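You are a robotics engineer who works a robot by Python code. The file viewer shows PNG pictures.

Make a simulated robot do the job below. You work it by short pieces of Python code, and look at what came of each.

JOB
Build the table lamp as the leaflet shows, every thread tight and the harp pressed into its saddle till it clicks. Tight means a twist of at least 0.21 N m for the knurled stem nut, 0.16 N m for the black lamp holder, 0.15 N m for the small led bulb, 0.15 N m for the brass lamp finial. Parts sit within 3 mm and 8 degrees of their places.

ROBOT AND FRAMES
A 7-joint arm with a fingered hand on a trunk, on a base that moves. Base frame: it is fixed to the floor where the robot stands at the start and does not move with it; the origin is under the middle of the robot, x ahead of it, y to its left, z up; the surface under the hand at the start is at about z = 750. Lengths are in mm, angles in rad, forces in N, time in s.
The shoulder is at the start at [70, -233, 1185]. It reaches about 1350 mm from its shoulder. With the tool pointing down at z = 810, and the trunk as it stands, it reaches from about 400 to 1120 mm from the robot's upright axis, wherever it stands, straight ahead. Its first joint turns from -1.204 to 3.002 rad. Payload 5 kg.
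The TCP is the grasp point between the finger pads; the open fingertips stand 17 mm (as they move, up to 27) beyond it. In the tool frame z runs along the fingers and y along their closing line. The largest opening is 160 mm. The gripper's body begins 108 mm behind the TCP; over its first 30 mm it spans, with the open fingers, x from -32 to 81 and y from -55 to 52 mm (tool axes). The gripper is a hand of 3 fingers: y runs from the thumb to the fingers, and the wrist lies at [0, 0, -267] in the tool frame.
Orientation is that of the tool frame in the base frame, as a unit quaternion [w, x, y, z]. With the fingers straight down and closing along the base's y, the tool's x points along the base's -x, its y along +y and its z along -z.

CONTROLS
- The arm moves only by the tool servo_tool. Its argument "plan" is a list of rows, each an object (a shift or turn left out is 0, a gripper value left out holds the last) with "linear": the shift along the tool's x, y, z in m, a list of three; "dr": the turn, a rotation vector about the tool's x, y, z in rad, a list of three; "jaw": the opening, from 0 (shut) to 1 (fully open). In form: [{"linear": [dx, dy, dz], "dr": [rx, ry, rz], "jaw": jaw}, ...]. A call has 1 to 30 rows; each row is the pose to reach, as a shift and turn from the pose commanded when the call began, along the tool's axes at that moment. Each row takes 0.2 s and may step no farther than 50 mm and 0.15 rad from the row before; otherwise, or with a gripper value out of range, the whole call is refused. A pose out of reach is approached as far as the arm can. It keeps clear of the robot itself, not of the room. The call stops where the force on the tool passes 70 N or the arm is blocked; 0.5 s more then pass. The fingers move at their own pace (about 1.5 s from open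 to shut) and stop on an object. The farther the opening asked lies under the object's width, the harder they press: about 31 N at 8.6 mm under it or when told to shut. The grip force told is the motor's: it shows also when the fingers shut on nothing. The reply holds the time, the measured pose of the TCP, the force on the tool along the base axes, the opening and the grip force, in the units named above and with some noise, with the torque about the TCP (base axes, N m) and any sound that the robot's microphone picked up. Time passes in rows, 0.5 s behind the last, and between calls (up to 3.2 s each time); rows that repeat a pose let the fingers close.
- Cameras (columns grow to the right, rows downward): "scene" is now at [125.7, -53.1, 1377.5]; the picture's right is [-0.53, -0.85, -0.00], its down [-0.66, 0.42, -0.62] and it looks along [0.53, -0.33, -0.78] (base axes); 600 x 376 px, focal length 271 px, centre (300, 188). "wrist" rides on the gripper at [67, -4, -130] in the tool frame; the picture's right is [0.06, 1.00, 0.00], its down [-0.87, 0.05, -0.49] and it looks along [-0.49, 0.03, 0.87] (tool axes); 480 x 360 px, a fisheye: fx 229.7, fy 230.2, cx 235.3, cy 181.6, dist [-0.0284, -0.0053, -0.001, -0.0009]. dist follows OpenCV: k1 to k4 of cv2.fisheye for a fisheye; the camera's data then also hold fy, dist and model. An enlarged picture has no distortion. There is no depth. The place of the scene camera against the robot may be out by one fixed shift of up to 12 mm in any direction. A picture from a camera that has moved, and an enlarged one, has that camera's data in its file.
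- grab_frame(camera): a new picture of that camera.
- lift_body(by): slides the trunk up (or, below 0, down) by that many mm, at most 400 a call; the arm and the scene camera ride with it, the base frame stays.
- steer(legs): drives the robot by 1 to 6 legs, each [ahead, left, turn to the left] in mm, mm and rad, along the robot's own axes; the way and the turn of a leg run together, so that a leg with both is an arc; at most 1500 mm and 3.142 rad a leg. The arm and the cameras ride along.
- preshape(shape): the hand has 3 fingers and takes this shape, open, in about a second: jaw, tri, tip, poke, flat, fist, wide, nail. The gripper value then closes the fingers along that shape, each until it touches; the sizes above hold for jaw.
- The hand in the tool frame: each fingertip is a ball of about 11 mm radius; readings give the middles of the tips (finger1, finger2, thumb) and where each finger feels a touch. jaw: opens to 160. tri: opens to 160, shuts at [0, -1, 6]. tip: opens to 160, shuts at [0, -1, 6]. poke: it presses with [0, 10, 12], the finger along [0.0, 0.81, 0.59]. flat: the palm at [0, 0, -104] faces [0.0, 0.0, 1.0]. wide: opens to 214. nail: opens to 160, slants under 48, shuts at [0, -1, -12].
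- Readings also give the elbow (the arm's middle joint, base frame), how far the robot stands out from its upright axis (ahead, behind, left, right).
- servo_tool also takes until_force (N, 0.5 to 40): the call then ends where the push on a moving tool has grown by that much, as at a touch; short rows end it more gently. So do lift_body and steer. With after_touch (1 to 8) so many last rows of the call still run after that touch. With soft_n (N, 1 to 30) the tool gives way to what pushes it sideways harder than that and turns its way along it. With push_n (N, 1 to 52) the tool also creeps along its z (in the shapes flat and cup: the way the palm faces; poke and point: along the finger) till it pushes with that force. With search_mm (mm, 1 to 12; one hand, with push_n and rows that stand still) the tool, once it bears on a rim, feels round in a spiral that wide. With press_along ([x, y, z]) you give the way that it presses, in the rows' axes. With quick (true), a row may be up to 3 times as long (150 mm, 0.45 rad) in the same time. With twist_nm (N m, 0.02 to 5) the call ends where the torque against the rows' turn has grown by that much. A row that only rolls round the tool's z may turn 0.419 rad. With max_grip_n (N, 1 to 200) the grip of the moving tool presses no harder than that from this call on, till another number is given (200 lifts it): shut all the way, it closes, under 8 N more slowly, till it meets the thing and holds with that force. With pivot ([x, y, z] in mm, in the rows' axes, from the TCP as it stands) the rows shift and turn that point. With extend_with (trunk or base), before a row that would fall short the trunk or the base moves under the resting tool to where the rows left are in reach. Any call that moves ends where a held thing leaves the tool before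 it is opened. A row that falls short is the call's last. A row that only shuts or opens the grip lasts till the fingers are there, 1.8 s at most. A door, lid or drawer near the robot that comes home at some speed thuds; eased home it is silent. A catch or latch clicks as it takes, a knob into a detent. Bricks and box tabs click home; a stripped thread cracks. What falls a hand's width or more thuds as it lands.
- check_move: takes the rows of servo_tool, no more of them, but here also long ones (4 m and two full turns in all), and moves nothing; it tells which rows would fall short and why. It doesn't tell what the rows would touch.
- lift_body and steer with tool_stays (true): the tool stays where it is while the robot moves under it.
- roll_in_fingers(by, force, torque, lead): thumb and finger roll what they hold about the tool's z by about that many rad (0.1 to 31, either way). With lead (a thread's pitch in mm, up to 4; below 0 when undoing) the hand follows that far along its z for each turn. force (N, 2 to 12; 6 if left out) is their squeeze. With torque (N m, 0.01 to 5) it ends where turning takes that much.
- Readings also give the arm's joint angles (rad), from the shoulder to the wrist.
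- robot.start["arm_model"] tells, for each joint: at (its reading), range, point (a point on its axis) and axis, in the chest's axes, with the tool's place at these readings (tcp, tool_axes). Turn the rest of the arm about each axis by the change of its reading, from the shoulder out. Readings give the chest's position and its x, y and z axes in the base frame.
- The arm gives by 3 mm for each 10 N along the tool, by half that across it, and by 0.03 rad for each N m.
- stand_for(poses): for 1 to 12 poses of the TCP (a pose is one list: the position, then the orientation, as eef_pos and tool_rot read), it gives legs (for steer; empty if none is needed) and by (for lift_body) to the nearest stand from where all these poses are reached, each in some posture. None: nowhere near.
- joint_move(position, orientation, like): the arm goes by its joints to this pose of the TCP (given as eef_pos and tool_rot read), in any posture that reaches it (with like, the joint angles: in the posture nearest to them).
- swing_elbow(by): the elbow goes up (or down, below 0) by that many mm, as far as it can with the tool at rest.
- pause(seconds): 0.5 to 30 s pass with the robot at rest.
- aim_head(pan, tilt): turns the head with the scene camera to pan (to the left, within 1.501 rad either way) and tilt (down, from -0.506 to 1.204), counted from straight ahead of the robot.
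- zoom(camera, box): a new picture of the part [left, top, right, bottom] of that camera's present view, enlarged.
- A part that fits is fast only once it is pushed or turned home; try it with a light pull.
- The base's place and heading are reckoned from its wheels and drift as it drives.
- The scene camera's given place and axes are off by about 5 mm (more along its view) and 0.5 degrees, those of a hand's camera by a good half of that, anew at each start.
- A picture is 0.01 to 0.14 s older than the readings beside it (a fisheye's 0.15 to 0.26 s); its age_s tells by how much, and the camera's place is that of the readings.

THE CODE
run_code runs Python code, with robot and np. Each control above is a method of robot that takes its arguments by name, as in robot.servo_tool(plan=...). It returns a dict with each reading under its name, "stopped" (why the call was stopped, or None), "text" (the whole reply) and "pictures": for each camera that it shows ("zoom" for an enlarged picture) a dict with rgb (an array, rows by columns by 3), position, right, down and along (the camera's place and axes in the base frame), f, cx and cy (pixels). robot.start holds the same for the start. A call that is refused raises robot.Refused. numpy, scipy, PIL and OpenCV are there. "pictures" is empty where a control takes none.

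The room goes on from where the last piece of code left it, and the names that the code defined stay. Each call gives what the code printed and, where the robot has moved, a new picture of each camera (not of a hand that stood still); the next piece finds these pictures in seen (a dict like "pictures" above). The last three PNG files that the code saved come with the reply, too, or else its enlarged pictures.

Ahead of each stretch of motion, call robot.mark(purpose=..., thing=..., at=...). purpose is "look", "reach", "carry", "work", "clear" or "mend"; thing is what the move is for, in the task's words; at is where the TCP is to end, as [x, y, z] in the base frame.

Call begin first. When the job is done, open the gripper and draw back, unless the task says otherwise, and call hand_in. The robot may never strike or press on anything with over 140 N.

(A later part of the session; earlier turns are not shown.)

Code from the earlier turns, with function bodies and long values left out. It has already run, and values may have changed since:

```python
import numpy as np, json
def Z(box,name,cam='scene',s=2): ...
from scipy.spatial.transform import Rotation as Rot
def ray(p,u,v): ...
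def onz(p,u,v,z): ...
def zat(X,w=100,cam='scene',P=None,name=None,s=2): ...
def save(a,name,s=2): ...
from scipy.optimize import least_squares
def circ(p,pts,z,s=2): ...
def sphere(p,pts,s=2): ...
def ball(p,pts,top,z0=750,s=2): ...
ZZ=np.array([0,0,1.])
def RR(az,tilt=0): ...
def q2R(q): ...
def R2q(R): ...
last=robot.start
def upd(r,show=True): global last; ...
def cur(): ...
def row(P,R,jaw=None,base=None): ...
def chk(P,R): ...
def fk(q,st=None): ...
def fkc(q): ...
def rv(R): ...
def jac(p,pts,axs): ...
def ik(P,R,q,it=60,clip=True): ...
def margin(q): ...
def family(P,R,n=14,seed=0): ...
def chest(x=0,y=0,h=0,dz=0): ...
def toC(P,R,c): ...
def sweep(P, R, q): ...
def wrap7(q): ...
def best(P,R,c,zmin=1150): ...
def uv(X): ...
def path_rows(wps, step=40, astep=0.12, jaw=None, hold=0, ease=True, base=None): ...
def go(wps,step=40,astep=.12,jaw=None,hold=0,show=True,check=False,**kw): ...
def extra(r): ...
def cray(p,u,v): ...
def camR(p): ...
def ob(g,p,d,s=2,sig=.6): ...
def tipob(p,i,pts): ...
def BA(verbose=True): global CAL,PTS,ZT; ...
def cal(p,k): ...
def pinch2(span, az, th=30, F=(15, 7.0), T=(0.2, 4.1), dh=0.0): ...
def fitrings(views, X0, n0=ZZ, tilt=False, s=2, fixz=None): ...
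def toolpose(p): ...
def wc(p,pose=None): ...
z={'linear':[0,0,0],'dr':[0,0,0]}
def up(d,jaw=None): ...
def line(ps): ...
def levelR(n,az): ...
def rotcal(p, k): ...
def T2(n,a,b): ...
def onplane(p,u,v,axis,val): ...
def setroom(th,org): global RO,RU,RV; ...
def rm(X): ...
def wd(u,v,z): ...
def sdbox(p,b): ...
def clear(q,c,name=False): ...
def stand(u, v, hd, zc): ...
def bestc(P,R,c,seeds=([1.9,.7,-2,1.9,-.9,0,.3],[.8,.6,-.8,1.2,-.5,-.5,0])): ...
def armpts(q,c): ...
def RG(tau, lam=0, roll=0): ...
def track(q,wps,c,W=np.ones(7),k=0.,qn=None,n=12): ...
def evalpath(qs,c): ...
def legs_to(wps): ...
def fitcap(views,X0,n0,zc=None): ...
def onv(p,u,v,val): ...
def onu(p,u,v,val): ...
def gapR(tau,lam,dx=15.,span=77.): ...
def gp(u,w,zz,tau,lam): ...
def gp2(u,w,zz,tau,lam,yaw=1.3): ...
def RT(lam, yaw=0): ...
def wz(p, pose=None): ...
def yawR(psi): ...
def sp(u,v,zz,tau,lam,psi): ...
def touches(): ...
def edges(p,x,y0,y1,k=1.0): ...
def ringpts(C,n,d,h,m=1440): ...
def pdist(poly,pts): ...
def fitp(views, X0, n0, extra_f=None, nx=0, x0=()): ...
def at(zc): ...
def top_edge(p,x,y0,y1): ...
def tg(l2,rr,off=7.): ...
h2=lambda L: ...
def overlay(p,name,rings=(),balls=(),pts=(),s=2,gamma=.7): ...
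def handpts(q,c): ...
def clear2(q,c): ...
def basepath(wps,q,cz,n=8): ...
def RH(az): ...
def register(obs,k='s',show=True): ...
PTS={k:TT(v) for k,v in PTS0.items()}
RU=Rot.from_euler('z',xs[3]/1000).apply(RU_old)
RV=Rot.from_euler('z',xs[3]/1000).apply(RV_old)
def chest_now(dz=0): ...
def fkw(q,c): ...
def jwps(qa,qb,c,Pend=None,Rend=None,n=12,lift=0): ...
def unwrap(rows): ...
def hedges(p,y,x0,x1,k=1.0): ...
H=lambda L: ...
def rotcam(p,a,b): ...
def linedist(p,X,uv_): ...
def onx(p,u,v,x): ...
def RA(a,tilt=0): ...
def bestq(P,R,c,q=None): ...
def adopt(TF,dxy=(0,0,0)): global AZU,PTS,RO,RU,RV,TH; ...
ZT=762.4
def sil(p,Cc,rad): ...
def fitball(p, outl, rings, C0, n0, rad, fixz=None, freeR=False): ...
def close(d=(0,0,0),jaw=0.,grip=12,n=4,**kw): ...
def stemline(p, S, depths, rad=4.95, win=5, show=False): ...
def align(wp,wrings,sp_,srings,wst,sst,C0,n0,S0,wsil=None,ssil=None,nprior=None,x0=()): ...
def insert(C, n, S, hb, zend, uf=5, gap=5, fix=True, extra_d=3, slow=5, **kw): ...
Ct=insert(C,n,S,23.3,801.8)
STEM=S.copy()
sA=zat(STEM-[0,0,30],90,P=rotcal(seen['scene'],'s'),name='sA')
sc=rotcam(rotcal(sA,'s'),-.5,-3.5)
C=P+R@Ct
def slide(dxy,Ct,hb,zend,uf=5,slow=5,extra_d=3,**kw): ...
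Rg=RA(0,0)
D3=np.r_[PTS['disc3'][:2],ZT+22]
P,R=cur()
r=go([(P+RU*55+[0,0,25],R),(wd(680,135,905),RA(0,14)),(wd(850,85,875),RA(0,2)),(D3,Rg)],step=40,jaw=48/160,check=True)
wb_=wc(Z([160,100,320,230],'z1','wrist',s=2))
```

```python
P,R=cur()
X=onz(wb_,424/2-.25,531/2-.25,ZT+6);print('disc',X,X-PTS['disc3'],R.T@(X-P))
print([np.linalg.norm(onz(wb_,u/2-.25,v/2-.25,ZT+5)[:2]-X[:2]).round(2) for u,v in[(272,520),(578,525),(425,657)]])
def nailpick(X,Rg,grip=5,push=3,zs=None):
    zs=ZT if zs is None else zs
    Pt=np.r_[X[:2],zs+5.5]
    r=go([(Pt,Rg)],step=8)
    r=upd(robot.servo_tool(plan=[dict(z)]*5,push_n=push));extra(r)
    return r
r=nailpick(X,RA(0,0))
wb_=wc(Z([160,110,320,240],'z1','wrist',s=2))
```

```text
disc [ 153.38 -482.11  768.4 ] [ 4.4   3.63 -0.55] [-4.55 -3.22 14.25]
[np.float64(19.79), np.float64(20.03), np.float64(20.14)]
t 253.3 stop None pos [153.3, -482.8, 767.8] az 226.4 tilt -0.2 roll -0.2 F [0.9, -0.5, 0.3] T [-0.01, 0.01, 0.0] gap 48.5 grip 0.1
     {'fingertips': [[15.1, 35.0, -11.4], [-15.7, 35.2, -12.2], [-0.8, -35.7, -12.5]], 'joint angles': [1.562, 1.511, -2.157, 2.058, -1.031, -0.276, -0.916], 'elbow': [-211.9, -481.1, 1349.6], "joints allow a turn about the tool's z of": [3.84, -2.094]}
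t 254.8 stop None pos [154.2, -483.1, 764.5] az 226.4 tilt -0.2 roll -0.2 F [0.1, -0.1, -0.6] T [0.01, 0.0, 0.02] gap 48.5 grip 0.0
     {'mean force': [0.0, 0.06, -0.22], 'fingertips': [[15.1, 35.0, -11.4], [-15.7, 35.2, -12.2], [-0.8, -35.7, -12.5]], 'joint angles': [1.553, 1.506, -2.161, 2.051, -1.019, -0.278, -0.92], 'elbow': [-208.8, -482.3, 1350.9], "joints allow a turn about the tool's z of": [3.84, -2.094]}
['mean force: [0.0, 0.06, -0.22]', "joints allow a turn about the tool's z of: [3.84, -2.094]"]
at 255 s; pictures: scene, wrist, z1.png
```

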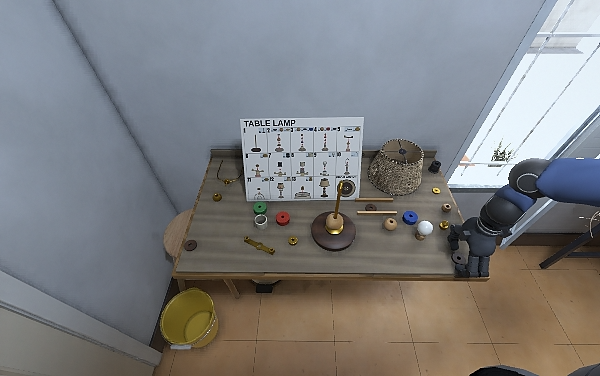

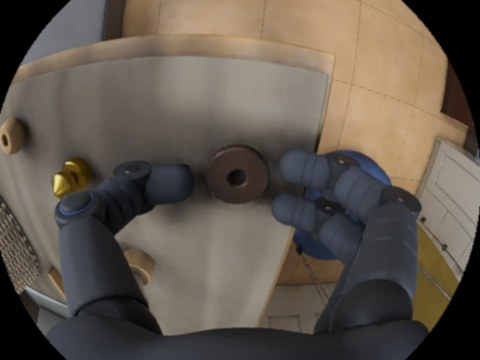

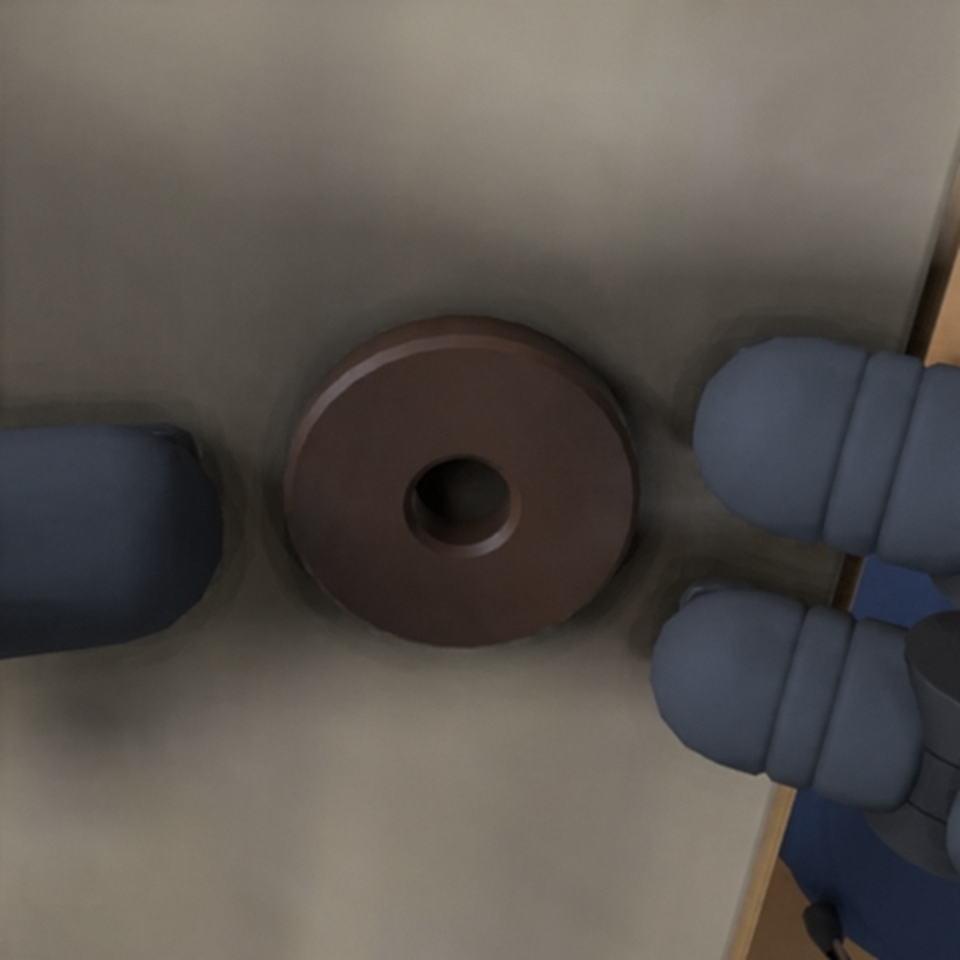

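```python
r=upd(robot.servo_tool(plan=[dict(z)]*6,push_n=3));extra(r)
if last['force'][2]>1.5 or last['mean force'][2]>1.5:
    r=upd(robot.servo_tool(plan=[dict(z,jaw=0)]*4,push_n=3,max_grip_n=5));extra(r)
wb_=wc(Z([160,110,320,240],'z1','wrist',s=2))
```

```text
t 256.6 stop None pos [153.8, -482.9, 761.2] az 226.0 tilt -0.1 roll 0.2 F [-1.0, -0.9, 3.6] T [0.05, 0.09, 0.04] gap 48.2 grip 0.0
     {'mean force': [-0.59, -0.19, 1.59], 'fingertips': [[16.0, 33.9, -12.2], [-14.8, 33.0, -11.5], [-0.8, -35.7, -12.5]], 'touch': [[15.0, 28.1, -0.8], [-15.0, 29.1, -0.5], None], 'joint angles': [1.548, 1.499, -2.161, 2.046, -1.016, -0.272, -0.913], 'elbow': [-207.3, -484.5, 1353.2], "joints allow a turn about the tool's z of": [3.84, -2.094]}
['mean force: [-0.59, -0.19, 1.59]', 'touch: [[15.0, 28.1, -0.8], [-15.0, 29.1, -0.5], -]', "joints allow a turn about the tool's z of: [3.84, -2.094]"]
t 257.9 stop None pos [153.3, -482.7, 760.6] az 226.2 tilt -0.1 roll 0.2 F [-0.3, 0.8, 3.6] T [-0.01, 0.05, -0.02] gap 31.4 grip 5.5
     {'mean force': [-0.33, -0.03, 2.69], 'fingertips': [[14.7, 26.0, -11.0], [-15.2, 24.0, -11.9], [0.2, -28.9, -14.7]], 'touch': [[13.9, 19.2, -4.3], [-10.4, 16.9, -9.6], [0.8, -20.7, -8.2]], 'joint angles': [1.546, 1.499, -2.161, 2.044, -1.014, -0.272, -0.916], 'elbow': [-206.2, -487.3, 1346.8], "joints allow a turn about the tool's z of": [3.84, -2.094]}
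['mean force: [-0.33, -0.03, 2.69]', 'touch: [[13.9, 19.2, -4.3], [-10.4, 16.9, -9.6], [0.8, -20.7, -8.2]]', "joints allow a turn about the tool's z of: [3.84, -2.094]"]
at 258 s; pictures: scene, wrist, z1.png
```

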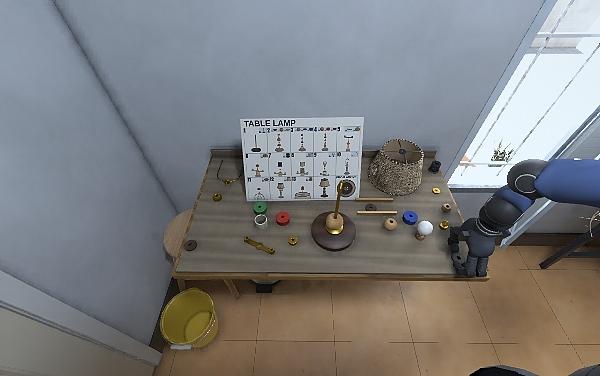

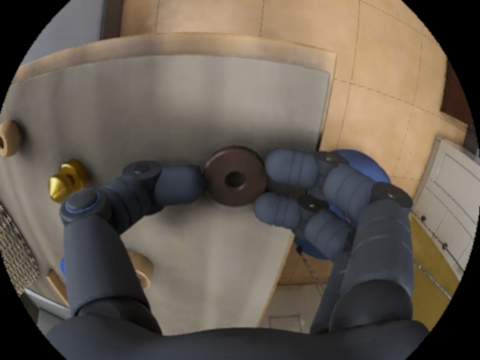

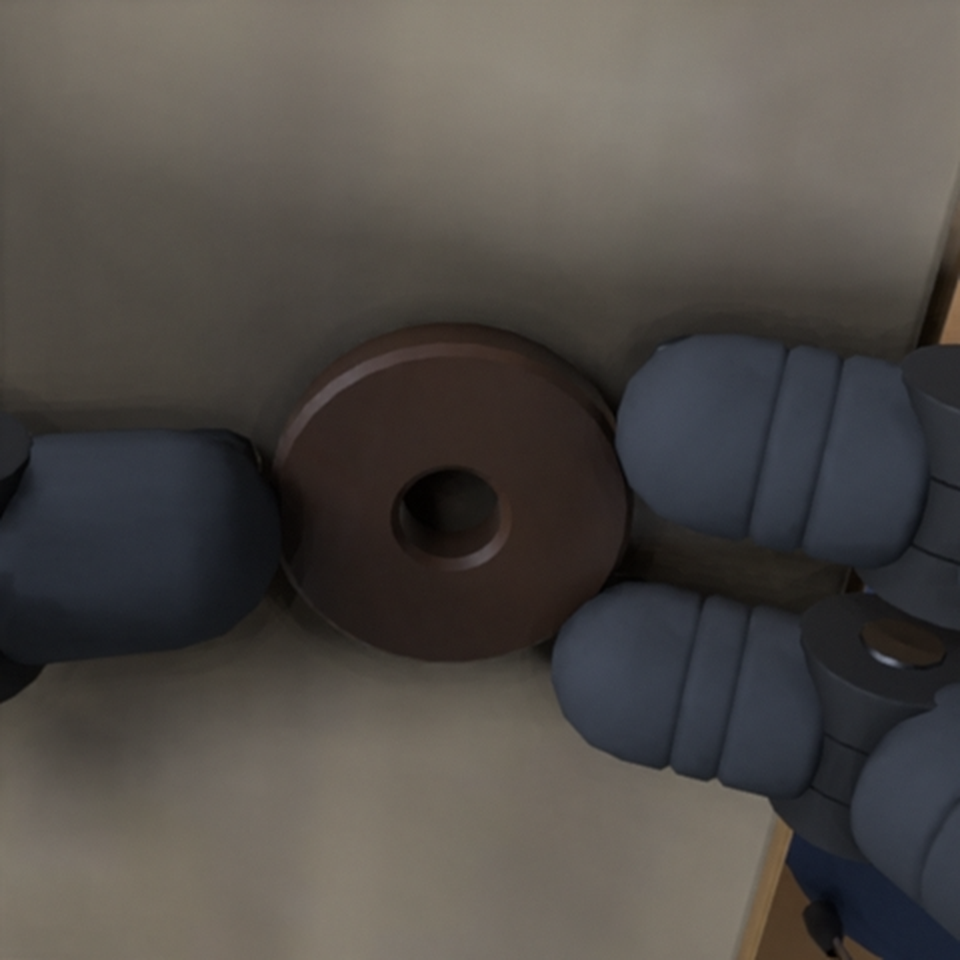

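```python
P,R=cur()
r=upd(robot.servo_tool(plan=[up(4),up(10),up(18)]));extra(r)
wb_=wc(Z([160,110,320,240],'z1','wrist',s=2))
```

```text
t 259.0 stop None pos [153.4, -482.2, 776.3] az 226.2 tilt -0.1 roll 0.2 F [0.0, 0.0, -0.2] T [0.01, 0.02, -0.01] gap 29.2 grip 4.6
     {'fingertips': [[14.6, 24.9, -11.4], [-15.0, 22.0, -11.4], [0.0, -27.8, -14.3]], 'touch': [[12.0, 16.9, -7.4], [-8.8, 16.1, -4.0], [1.0, -19.6, -4.3]], 'joint angles': [1.56, 1.518, -2.135, 2.063, -1.054, -0.265, -0.909], 'elbow': [-215.3, -479.9, 1351.8], "joints allow a turn about the tool's z of": [3.84, -2.094]}
['touch: [[12.0, 16.9, -7.4], [-8.8, 16.1, -4.0], [1.0, -19.6, -4.3]]', "joints allow a turn about the tool's z of: [3.84, -2.094]"]
at 259 s; pictures: scene, wrist, z1.png
```

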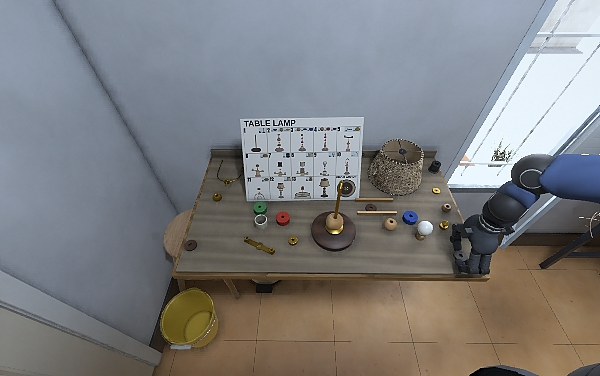

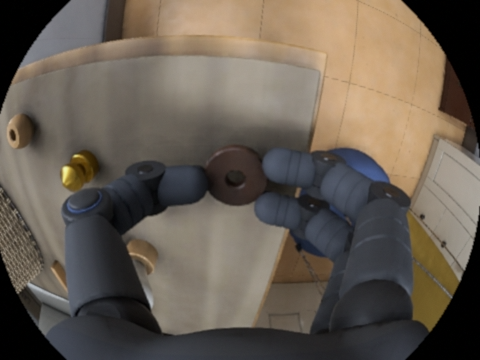

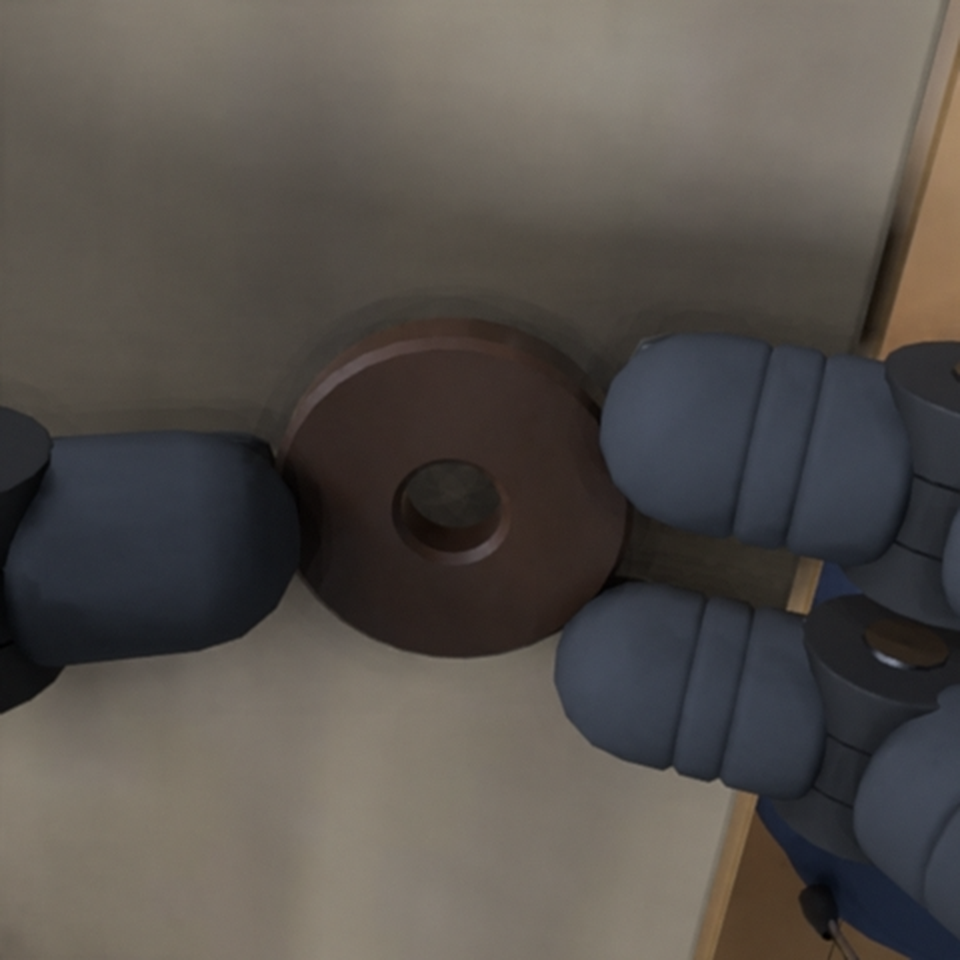

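```python
def intool(p,u,v,zt):
    P,R=cur();o,d=ray(p,u/2-.25,v/2-.25);o=R.T@(o-P);d=R.T@d;return o+d*(zt-o[2])/d[2]
Ct=intool(wb_,451,511,-6.3);print(Ct)
STEM=STEM+[.4,0,0]
Rg=RA(0,0);Ph=STEM+[0,0,6+9]-Rg@Ct
robot.mark(purpose='carry',thing='dark disc',at=[float(v) for v in np.r_[Ph[:2],918]])
P,R=cur()
r=go([(P+[0,0,50]+RV*5,Rg),(wd(780,110,935),Rg),(Ph+[0,0,22]+RU*70-RV*10,Rg),(Ph,Rg)],step=32,check=True);extra(r)
wb_=wc(Z([160,60,320,230],'z1','wrist',s=2))
sA=zat(STEM+[0,0,-10],70,P=rotcal(robot.grab_frame(camera='scene')['pictures']['scene'],'s'),name='sA')
```

```text
[ 0.74 -0.08 -6.3 ]
t 263.2 stop None pos [496.0, -277.6, 1027.0] az 226.2 tilt -0.1 roll 0.0 F [0.0, 0.7, 1.0] T [0.0, -0.01, 0.0] gap 26.8 grip 5.2
     {'fingertips': [[14.8, 24.7, -11.7], [-15.5, 21.7, -13.0], [0.0, -27.7, -12.4]], 'touch': [[11.4, 16.5, -8.9], [-9.5, 15.0, -9.1], [0.3, -20.3, -1.9]], 'joint angles': [1.974, 0.785, -2.059, 2.194, -1.253, 0.115, -0.026], 'elbow': [165.1, -507.7, 1521.3], "joints allow a turn about the tool's z of": [2.967, -2.967]}
['touch: [[11.4, 16.5, -8.9], [-9.5, 15.0, -9.1], [0.3, -20.3, -1.9]]', "joints allow a turn about the tool's z of: [2.967, -2.967]"]
at 263 s; pictures: scene, wrist, z1.png, sA.png
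```

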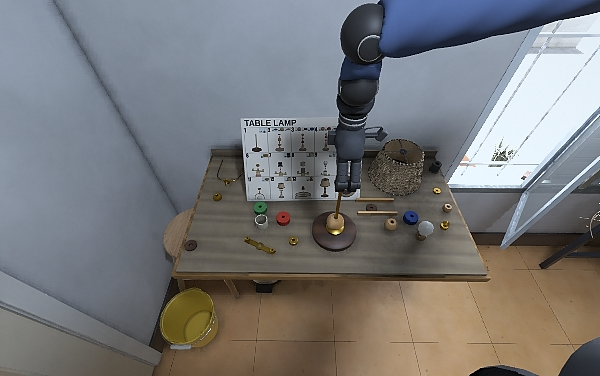

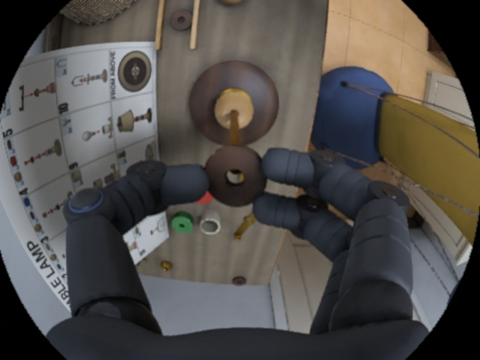

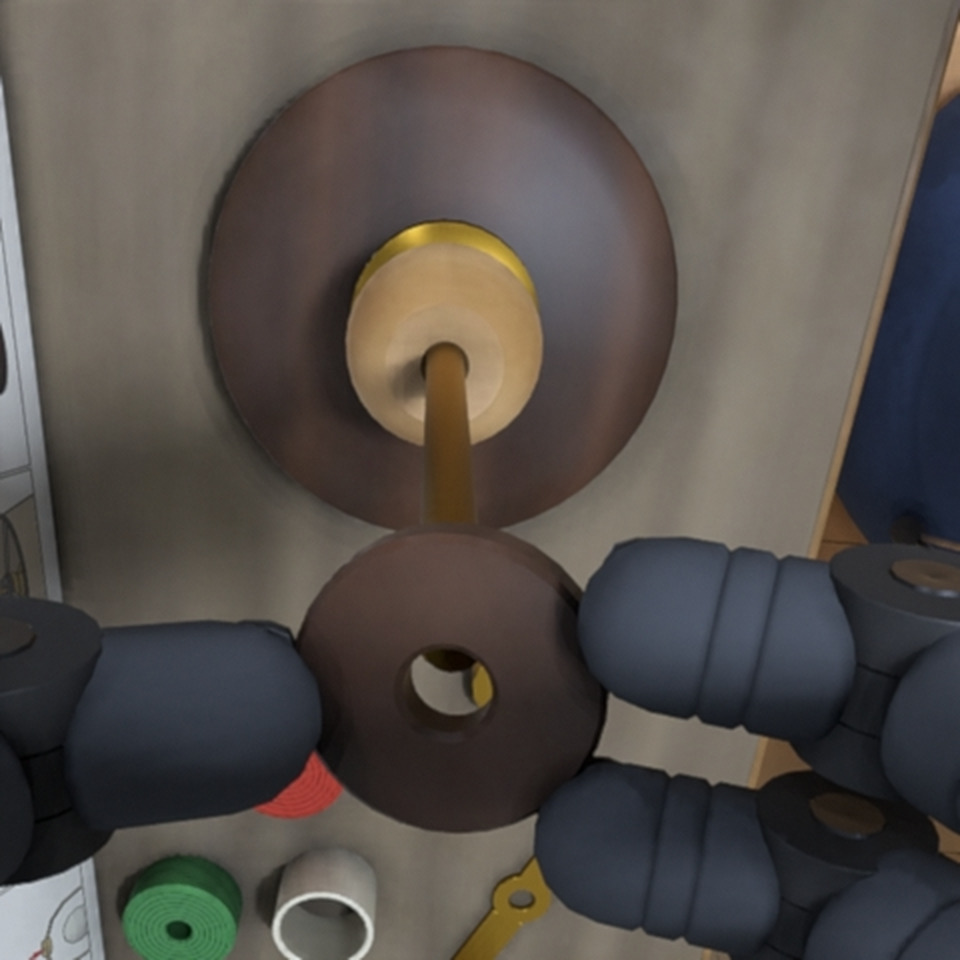

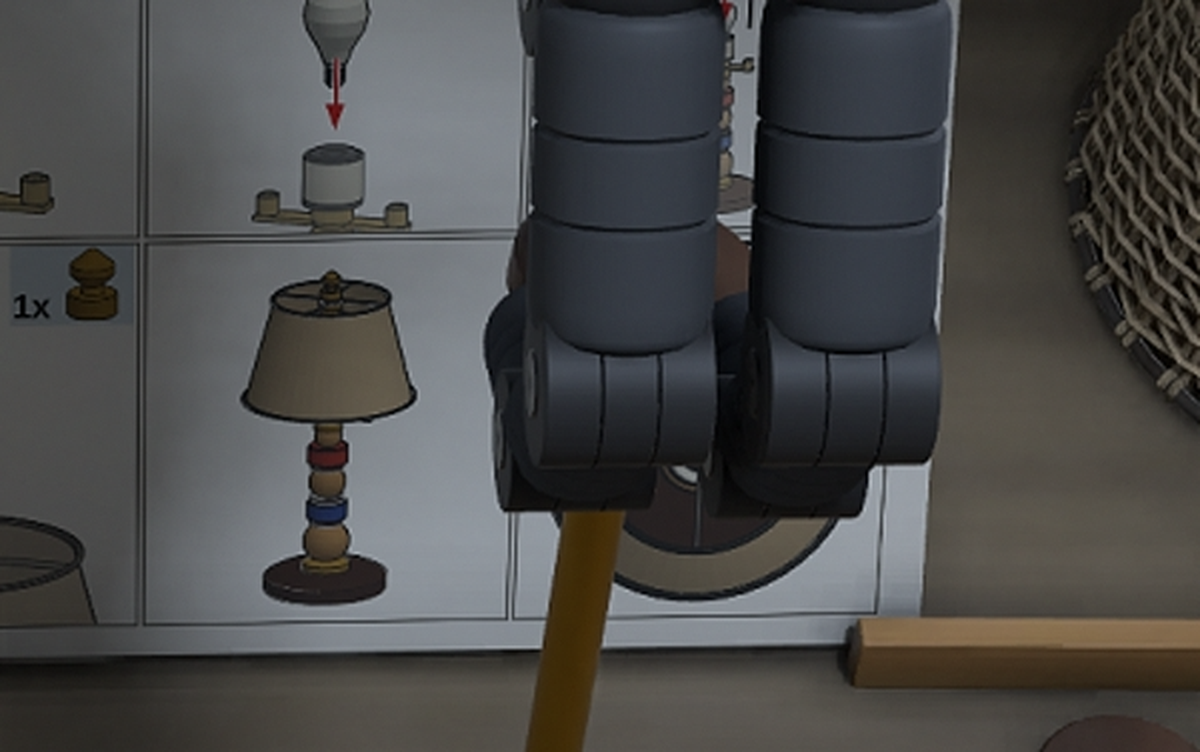

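```python
wt=wc(Z([195,138,275,215],'z2','wrist',s=2))
im=np.clip((wt['rgb']/255.)**.55*290,0,255);save(im,'z2',2)
```

```text
at 263 s; pictures: z2.png
```

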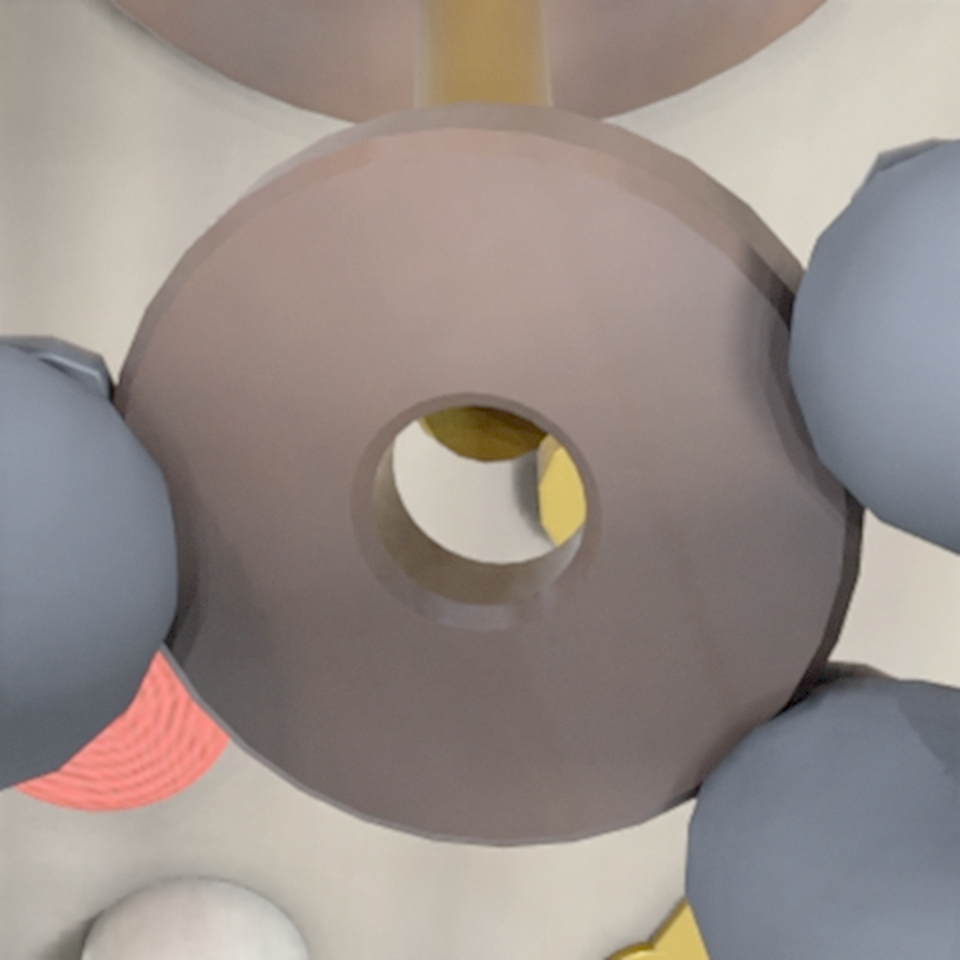

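```python
P,R=cur()
rings=[(40,5,H([(300,790),(400,832),(500,846),(600,832),(690,800),(470,128),(400,136),(600,148),(700,205),(310,166)])),
       (40,1,H([(480,102),(400,112),(600,122),(700,170),(790,255)])),(38,6,H([(470,158),(843,530)])),
       (lambda x:x[0],6,H([(351,510),(601,515),(478,392),(478,630)])),(lambda x:x[1],5,H([(373,505),(586,510),(478,405),(478,603)])),(lambda x:x[1],1,H([(392,462),(490,563),(420,530),(560,545)]))]
C,n,xx,e=fitp([(wt,rings)],P+R@np.array([.7,0,-.3]),ZZ,x0=(13,11));print('disc',R.T@(C-P),n*100,xx,e)
pts=np.array([onz(wt,u,v,STEM[2]) for u,v in H([(423,420),(450,450),(490,461),(530,452),(548,437)])])
rr=least_squares(lambda x:np.hypot(*(pts[:,:2]-x[:2]).T)-x[2],[*STEM[:2],4.5]);print('top circle',rr.x,R.T@(np.r_[rr.x[:2],STEM[2]]-C))
for r0 in (4,4.5):
    rr=least_squares(lambda x:np.hypot(*(pts[:,:2]-x[:2]).T)-r0,STEM[:2]);print(r0,rr.x,R.T@(np.r_[rr.x[:2],STEM[2]]-C))
X=onz(wb_,445/2-.25,361/2-.25,850);print('ball hole',X,R.T@(X-C),'STEM',STEM,R.T@(STEM-C))
wst=stemline(wb_,STEM,(55,70,90,120),show=True)
```

```text
disc [ 2.18  0.05 -3.48] [  5.29 -16.46  98.49] [13.13 10.77] 3.65
top circle [ 495.14 -278.32    4.21] [-1.09  0.06 10.95]
4 [ 495.34 -278.14] [-1.35  0.04 10.95]
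4.5 [ 494.87 -278.56] [-0.72  0.09 10.95]
ball hole [ 495.61 -279.66  850.  ] [ -0.75  -1.34 180.48] STEM [ 496.96 -277.05 1019.53] [-3.26 -0.37 10.95]
  depth 55 off -0.25 width 9.1 score 0.006
  depth 70 off -0.35 width 9.1 score 0.007
  depth 90 off -0.05 width 9.1 score 0.008
  depth 120 off 0.3 width 9.3 score 0.01
at 263 s; pictures: none, as the robot has not moved
```

```python
rings2=[(40,lambda x:x[2],rings[0][2]),(40,lambda x:x[3],rings[1][2]),(lambda x:x[4],6,rings[2][2]),rings[3],(rings[4][0],lambda x:x[2],rings[4][2]),(rings[5][0],lambda x:x[3],rings[5][2])]
C,n,xx,e=fitp([(wt,rings2)],C,n,x0=(13,11,5,1,38),extra_f=lambda C_,n_,x:[(x[2]-5)*3,(x[3]-1)*1]);print('disc',R.T@(C-P),n*100,xx,e)
overlay(wt,'o1',rings=[(C,n,40,xx[2]),(C,n,40,xx[3]),(C,n,xx[4],6),(C,n,xx[0],6),(C,n,xx[1],xx[2]),(C,n,xx[1],xx[3])],gamma=.5)
```

```text
disc [ 1.12  0.07 -1.94] [  2.15 -18.67  98.22] [13.19 11.19  4.96 -0.75 37.71] 1.86
at 263 s; pictures: o1.png
```

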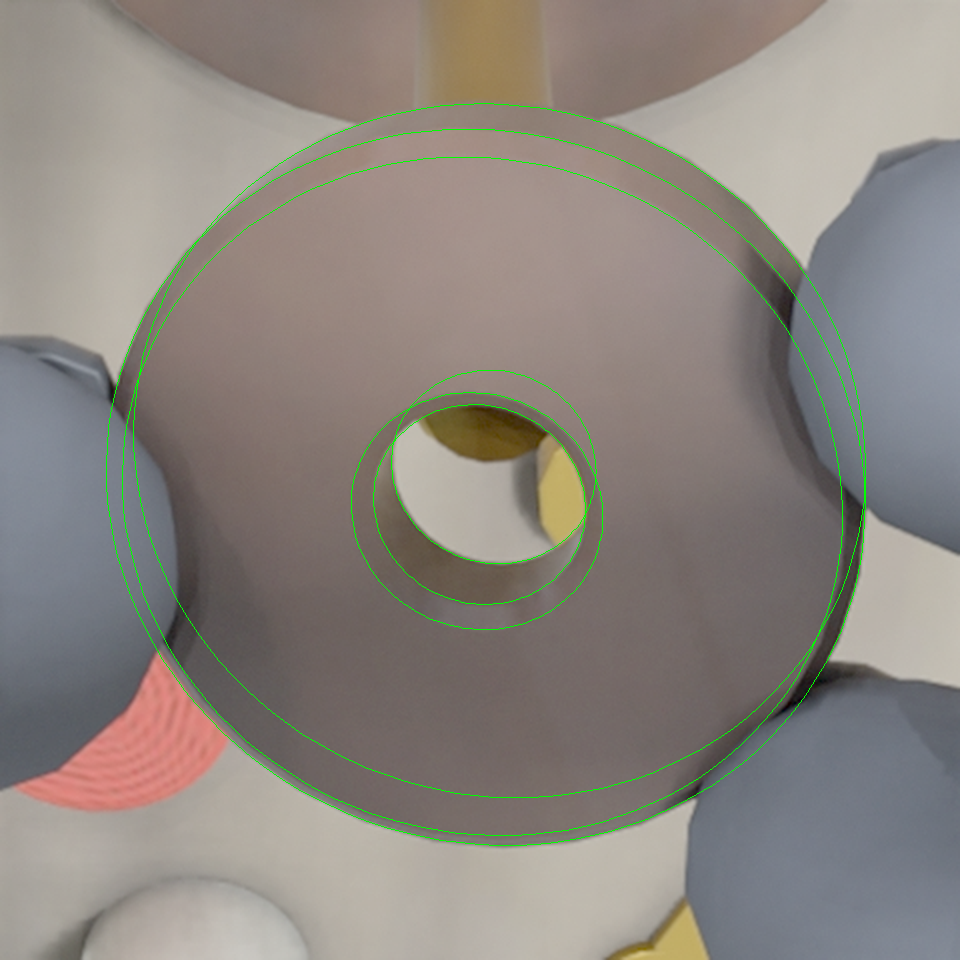

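```python
S=np.array([495.2,-278.4,STEM[2]])
Cm=C+n*2.5   # middle of the disc
nn=n+(ZZ-n)*.12;nn/=np.linalg.norm(nn)
def thread_to(C,n,S,hb,zb_end,uf=4,gap=4.5):
    P,R=cur();Ct=R.T@(C-P);Rn=Rot.from_rotvec(rv_to(n,ZZ)).as_matrix()@R
    at=lambda zb:np.array([S[0],S[1],zb+hb])-Rn@Ct
    zt=S[2];z0=C[2]-hb;rows=[]
    ang=np.linalg.norm(rv_to(n,ZZ));k=int(np.ceil(ang/.06))
    for i in range(1,k):
        s=i/k;Ri=Rot.from_rotvec(rv_to(n,ZZ)*s).as_matrix()@R;Ci=C+(np.array([S[0],S[1],min(z0,zt+gap)+hb])-C)*s;rows.append(row(Ci-Ri@Ct,Ri))
    zs=[min(z0,zt+gap)]+[z_ for z_ in (zt+2,zt+.5,zt-1,zt-2.5,zt-4.5,zt-7.5,zt-12) if zb_end<z_<min(z0,zt+gap)]
    while zs[-1]-22>zb_end+4:zs.append(zs[-1]-20)
    zs+=[z_ for z_ in (zb_end+4,zb_end+1.5,zb_end) if z_<zs[-1]]
    rows+=[row(at(z_),Rn) for z_ in zs]
    t=robot.check_move(plan=rows)['text'];assert 'every row is in reach' in t,t
    r=upd(robot.servo_tool(plan=rows,until_force=uf));extra(r)
    P,R=cur();print('rows',len(rows),'bottom z',round((P+R@Ct)[2]-hb,1),'want',zb_end,'stem top in tool',R.T@(S-P))
    return Ct
def rv_to(a,b):
    c_=np.cross(a,b);s=np.linalg.norm(c_);return c_/max(s,1e-9)*np.arctan2(s,a@b)
Ct=thread_to(Cm,nn,S,3.5,1019.5-99+1)
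wb_=wc(Z([160,110,320,240],'z1','wrist',s=2))
```

```text
t 269.4 stop None pos [499.2, -277.0, 921.5] az 226.6 tilt -6.1 roll -7.4 F [-2.2, 1.2, 0.2] T [-0.02, 0.03, 0.0] gap 26.8 grip 5.2
     {'fingertips': [[15.1, 23.9, -10.7], [-15.0, 21.6, -12.2], [0.0, -26.7, -12.7]], 'touch': [[11.8, 18.7, -7.1], [-9.7, 15.2, -9.0], [1.0, -19.1, -2.0]], 'joint angles': [1.85, 0.66, -2.182, 2.192, -1.208, -0.188, 0.08], 'elbow': [239.3, -494.7, 1479.9], "joints allow a turn about the tool's z of": [2.967, -3.142]}
['touch: [[11.8, 18.7, -7.1], [-9.7, 15.2, -9.0], [1.0, -19.1, -2.0]]', "joints allow a turn about the tool's z of: [2.967, -3.142]"]
rows 17 bottom z 922.5 want 921.5 stem top in tool [ 14.03 -10.68 -96.52]
at 269 s; pictures: scene, wrist, z1.png
```

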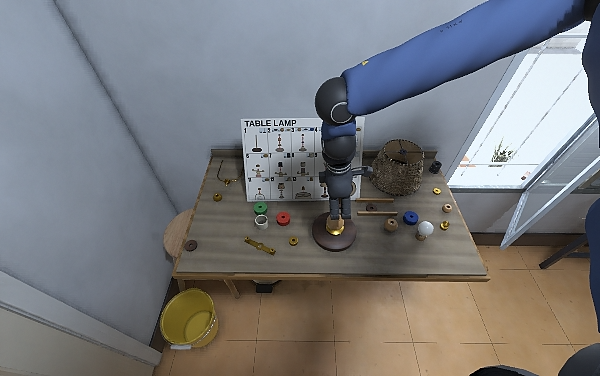

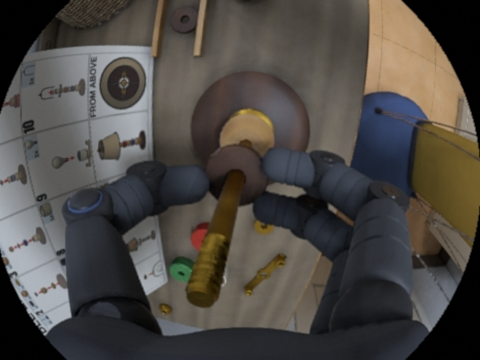

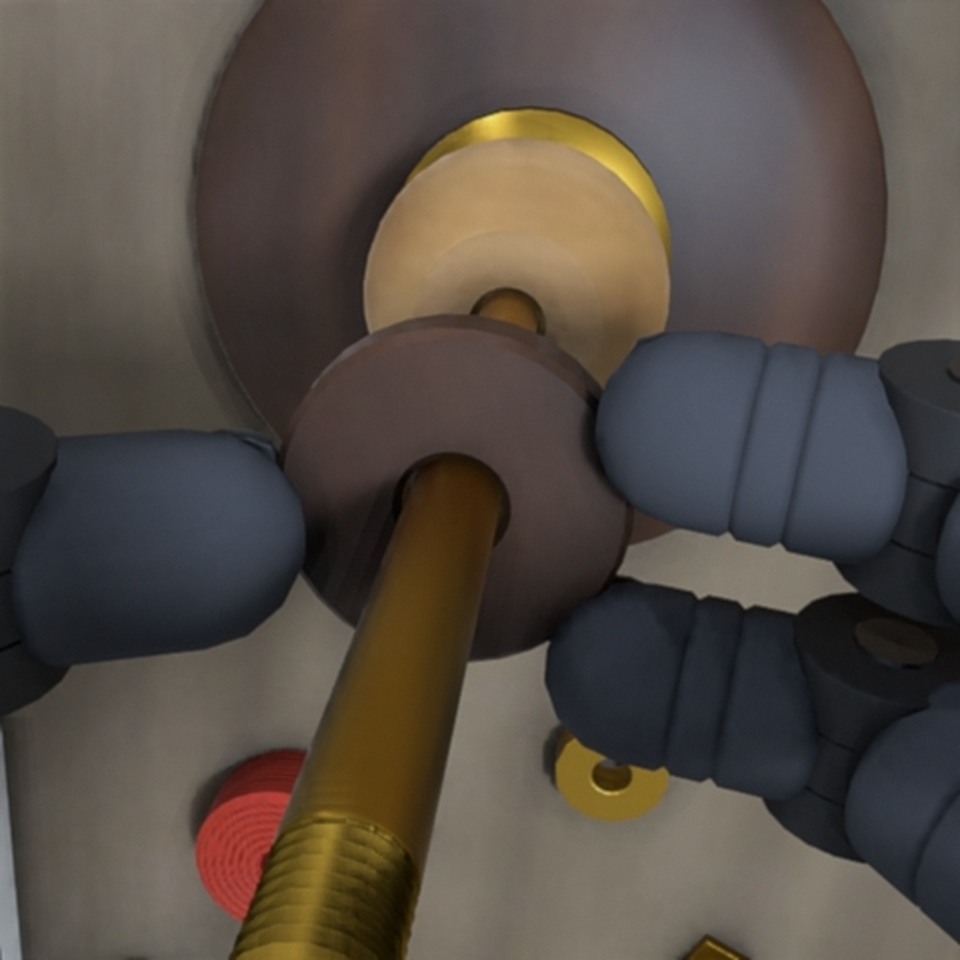

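```python
P,R=cur()
robot.mark(purpose='clear',thing='dark disc',at=[float(v) for v in P+RU*80+[0,0,30]])
r=upd(robot.preshape(shape='jaw'));extra(r)
P,R=cur();wf=wc(robot.grab_frame(camera='wrist')['pictures']['wrist'])
for nm,uv_,x in [('g73 k1',(342,156),26),('g73 k2',(386,192),28),('g73 thumb k1',(141,168),13),('g73 thumb k2',(83,202),15),('g49 k1',(326,153),26),('g49 k2',(376,188),28),('nail48 k1',(340,161),26),('nail48 k2',(397,195),28),('nail48 thumb k1',(132,168),13),('nail48 thumb k2',(76,203),15)]:print(nm,onx(wf,*uv_,x))
zr=Z([345,185,465,245],'zr',s=2)
```

```text
t 270.3 stop None pos [499.6, -277.1, 921.5] az 226.6 tilt -6.1 roll -7.4 F [0.6, 0.1, -0.6] T [0.0, -0.04, 0.01] gap 150.4 grip 0.0
     {'fingertips': [[15.0, 85.0, 8.8], [-15.3, 84.3, 8.0], [0.0, -87.0, 5.9]], 'joint angles': [1.852, 0.66, -2.182, 2.192, -1.206, -0.188, 0.079], 'elbow': [239.3, -494.7, 1479.9]}
[]
g73 k1 [ 26.    60.14 -16.84]
g73 k2 [ 28.    64.17 -59.27]
g73 thumb k1 [ 13.   -54.35 -20.85]
g73 thumb k2 [ 15.   -69.86 -60.11]
g49 k1 [ 26.    50.26 -14.75]
g49 k2 [ 28.    59.98 -56.19]
nail48 k1 [ 26.    55.14 -24.78]
nail48 k2 [ 28.    69.87 -61.47]
nail48 thumb k1 [ 13.   -59.95 -21.31]
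nail48 thumb k2 [ 15.   -73.39 -61.5 ]
at 270 s; pictures: scene, wrist, zr.png
```

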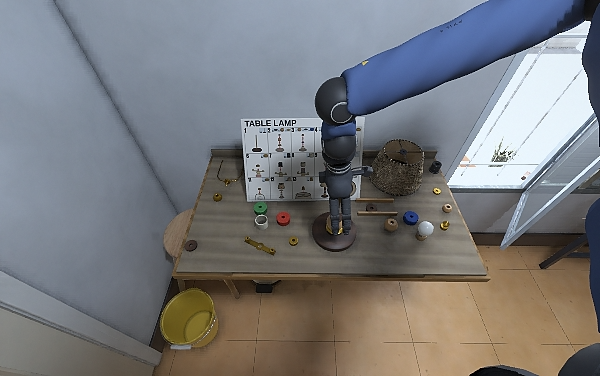

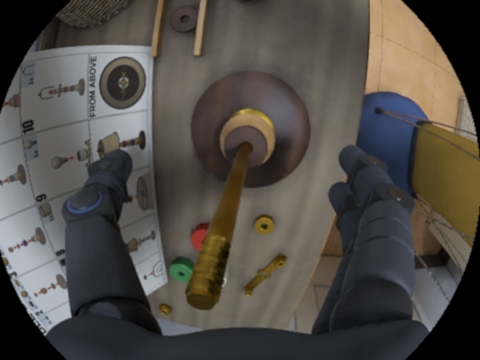

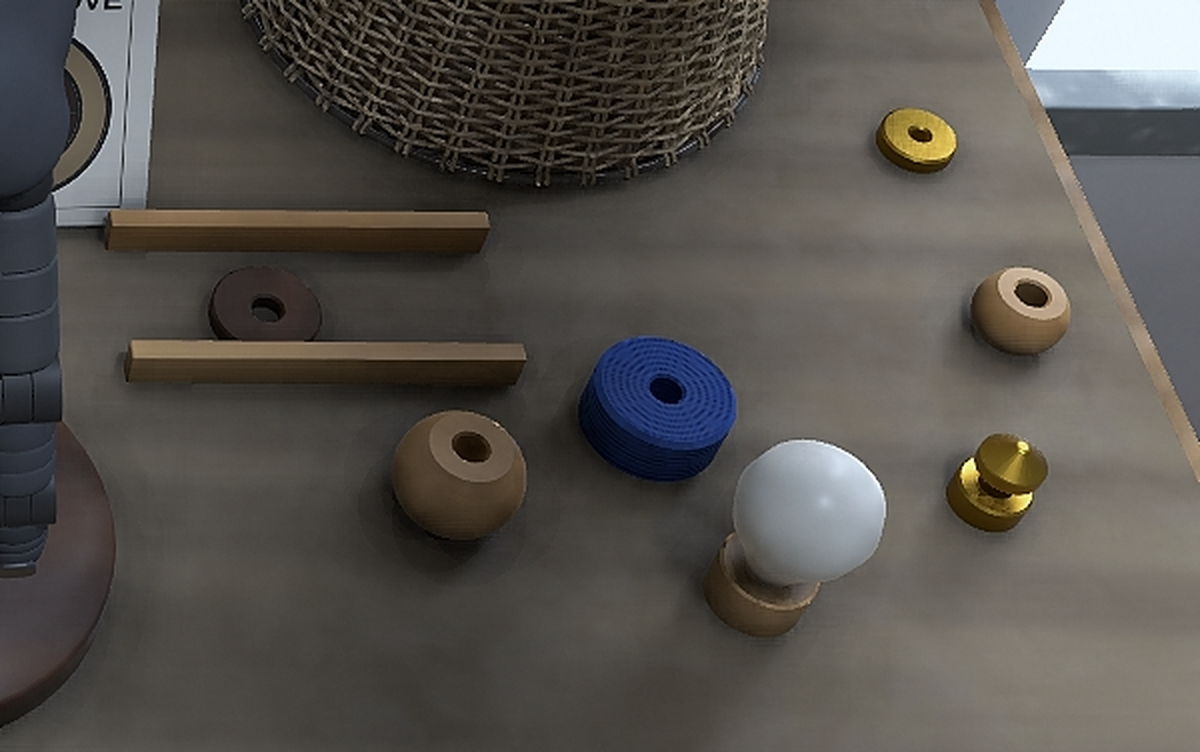

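```python
sc=rotcal(zr,'s')
U=lambda u,v,zz:rm(onz(sc,u/2-.25,v/2-.25,zz))
off=np.mean([rm(PTS[k])-U(*uv_,PTS[k][2]) for k,uv_ in dict(blue=(666,390),ballM=(470,446),discM=(266,307),ballS=(1031,293),washer=(920,134)).items()],0);print('off',off)
U2=lambda u,v,zz:U(u,v,zz)+off
for h in (12,15,18):print(h,U2(526,360,ZT+h),U2(515,385,ZT))
hR=15
print('front rail',U2(129,359,ZT+hR),U2(526,360,ZT+hR),U2(524,344,ZT+hR));print('back rail',U2(109,225,ZT+hR),U2(490,227,ZT+hR),U2(487,211,ZT+hR))
print('stand',U2(762,636,ZT),U2(705,585,ZT+3),U2(821,588,ZT+16))
for h in (45,50,55,60):print('globe',h,U2(810,511,ZT+h),U2(886,511,ZT+h)-U2(734,511,ZT+h))
print('finial',U2(990,531,ZT),U2(990,488,ZT+10),[U2(1018,447,ZT+h) for h in (30,35,40)])
print(rm(PTS['discM']),rm(PTS['blue']),rm(PTS['ballM']))
```

```text
off [ 1.29  0.52 -0.  ]
12 [723.05 256.67 774.4 ] [721.72 254.26 762.4 ]
15 [721.71 254.55 777.4 ] [721.72 254.26 762.4 ]
18 [720.36 252.43 780.4 ] [721.72 254.26 762.4 ]
front rail [580.62 257.61 777.4 ] [721.71 254.55 777.4 ] [722.76 261.54 777.4 ]
back rail [582.74 318.39 777.4 ] [723.6  314.81 777.4 ] [724.33 322.38 777.4 ]
stand [778.91 150.97 762.4 ] [764.13 169.07 765.4 ] [795.91 159.56 778.4 ]
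globe 45 [785.88 171.36 807.4 ] [49.73 -0.92  0.  ]
globe 50 [783.12 168.24 812.4 ] [49.41 -0.91  0.  ]
globe 55 [780.35 165.11 817.4 ] [49.08 -0.9   0.  ]
globe 60 [777.59 161.99 822.4 ] [48.75 -0.9  -0.  ]
finial [870.15 190.3  762.4 ] [870.18 201.33 772.4 ] [array([873.  , 204.79, 792.4 ]), array([869.73, 201.51, 797.4 ]), array([866.46, 198.23, 802.4 ])]
[636.25 285.78 768.88] [764.08 236.23 784.47] [685.35 205.53 796.36]
at 270 s; pictures: none, as the robot has not moved
```

```python
def handmodel(g,shape='jaw'):
    S=[]
    if shape=='jaw':
        F=[(g/2+11,6,10.3),(g/2+24.5,-16,12),(48+.22*g,-58,13.5),(45,-110,15)];T_=[(-(g/2+12.3),4.7,11.5),(-(g/2+18),-21,14),(-(54+.22*g),-60,16),(-45,-110,18)]
    else:
        F=[(g/2+11,-12,10.3),(g/2+31,-25,12),(55+.3*g,-61,13.5),(45,-110,15)];T_=[(-(g/2+11.7),-12.5,11.5),(-(g/2+36),-21,14),(-(59+.3*g),-61,16),(-45,-110,18)]
    for x,L in((15,F),(-15,F),(0,T_)):
        for a,b in zip(L[:-1],L[1:]):
            for s in np.linspace(0,1,5):
                y,zz,r_=np.array(a)+(np.array(b)-np.array(a))*s;S.append([x,y,zz,r_])
    S+=[[67,-4,-130,22],[40,0,-135,22],[0,0,-140,45],[0,0,-190,45]]
    return np.array(S)
def sdcyl(Q,c_,r_,z0,z1):
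    a=np.hypot(Q[:,0]-c_[0],Q[:,1]-c_[1])-r_;b=np.maximum(z0-Q[:,2],Q[:,2]-z1);return np.where((a<0)&(b<0),np.maximum(a,b),np.hypot(np.maximum(a,0),np.maximum(b,0)))
def sdsph(Q,c_,r_):return np.linalg.norm(Q-np.array(c_),axis=1)-r_
def sdleaf(Q):
    t=np.clip((Q[:,2]-ZT)/268,0,1);vv=333+t*65
    return np.linalg.norm(np.stack([np.maximum(np.maximum(180-Q[:,0],Q[:,0]-603),0),np.maximum(vv-Q[:,1],0)+np.maximum(Q[:,1]-(470-t*65),0),np.maximum(Q[:,2]-1032,0)],1),axis=1)
def sdshade(Q):
    t=np.clip((Q[:,2]-ZT)/134,0,1);return np.hypot(np.maximum((np.hypot(Q[:,0]-761,Q[:,1]-449)-(106-t*32))*.97,0),np.maximum(Q[:,2]-898,0))
OB={'bulb':lambda Q:np.minimum(sdsph(Q,(781,166.5,816),23.5),sdcyl(Q,(780,167),17,ZT,800)),'ballM':lambda Q:sdsph(Q,(685.3,205.5,779.9),22),
    'blue':lambda Q:sdcyl(Q,(764,236),24.5,ZT,784.5),'railF':lambda Q:sdbox(Q,([581,255,ZT],[723,264,777.5])),'railB':lambda Q:sdbox(Q,([582,315,ZT],[724.5,325,777.5])),
    'finial':lambda Q:sdcyl(Q,(870,202),13,ZT,798),'ballS':lambda Q:sdsph(Q,(907,275,773.4),16),'washer':lambda Q:sdcyl(Q,(904,364),14.5,ZT,769),'holder':lambda Q:sdcyl(Q,(934,479),21.5,ZT,801),
    'shade':sdshade,'leaflet':sdleaf,'red':lambda Q:sdcyl(Q,(315,241),24.5,ZT,784.5),'green':lambda Q:sdcyl(Q,(231,288),24.5,ZT,784.5),'sleeve':lambda Q:sdcyl(Q,(242,223),21.5,ZT,796),
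    'nut':lambda Q:sdcyl(Q,(350,155),15,ZT,775),'neck':lambda Q:sdcyl(Q,(63,349),17,ZT,779),'cupA':lambda Q:sdcyl(Q,(197,162),8,ZT,780),'cupB':lambda Q:sdcyl(Q,(283,117),8,ZT,780),
    'lamp':lambda Q:np.minimum(sdcyl(Q,(488,190),76,ZT,789),sdcyl(Q,(488,190),29,ZT,1020)),'back':lambda Q:sdbox(Q,([-20,572,ZT],[950,620,805])),'wall':lambda Q:600-Q[:,1]}
def handclear(P,R,g,shape='jaw',skip=(),n=3):
    M=handmodel(g,shape);Q=rm(P+M[:,:3]@R.T)
    d=sorted((round(float((f(Q)-M[:,3]).min()),1),k) for k,f in OB.items() if k not in skip);return d[:n]
for a in range(-120,150,10):
    Rg=RA(a,0);Pg=np.r_[PTS['blue'][:2],ZT+15.5+6]
    print(a,min(handclear(Pg+[0,0,dz],Rg,58,skip=('blue',),n=2) for dz in (0,15,30,45)))
```

```text
-120 [(0.9, 'railF'), (14.0, 'bulb')]
-110 [(-2.6, 'railF'), (11.8, 'ballM')]
-100 [(-6.0, 'railF'), (5.6, 'ballM')]
-90 [(-6.4, 'railF'), (1.9, 'ballM')]
-80 [(0.6, 'railF'), (1.6, 'ballM')]
-70 [(5.2, 'ballM'), (8.1, 'railF')]
-60 [(2.2, 'ballM'), (15.5, 'railF')]
-50 [(1.4, 'ballM'), (19.0, 'bulb')]
-40 [(4.4, 'ballM'), (9.1, 'bulb')]
-30 [(-1.0, 'bulb'), (10.0, 'ballM')]
-20 [(-10.9, 'bulb'), (17.0, 'ballM')]
-10 [(-19.3, 'bulb'), (24.6, 'ballM')]
0 [(-22.6, 'bulb'), (31.8, 'railF')]
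10 [(-17.7, 'bulb'), (24.8, 'railF')]
20 [(-19.7, 'bulb'), (17.7, 'railF')]
30 [(-22.5, 'bulb'), (10.5, 'railF')]
40 [(-17.3, 'bulb'), (3.6, 'railF')]
50 [(-8.3, 'bulb'), (-1.9, 'railF')]
60 [(-5.9, 'railF'), (1.8, 'bulb')]
70 [(-6.1, 'railF'), (11.8, 'bulb')]
80 [(0.2, 'railF'), (18.8, 'ballM')]
90 [(7.3, 'railF'), (13.1, 'ballM')]
100 [(9.1, 'ballM'), (14.5, 'railF')]
110 [(7.5, 'ballM'), (21.5, 'railF')]
120 [(8.5, 'ballM'), (28.3, 'railF')]
130 [(11.9, 'ballM'), (29.4, 'bulb')]
140 [(17.2, 'ballM'), (20.6, 'bulb')]
at 270 s; pictures: none, as the robot has not moved
```

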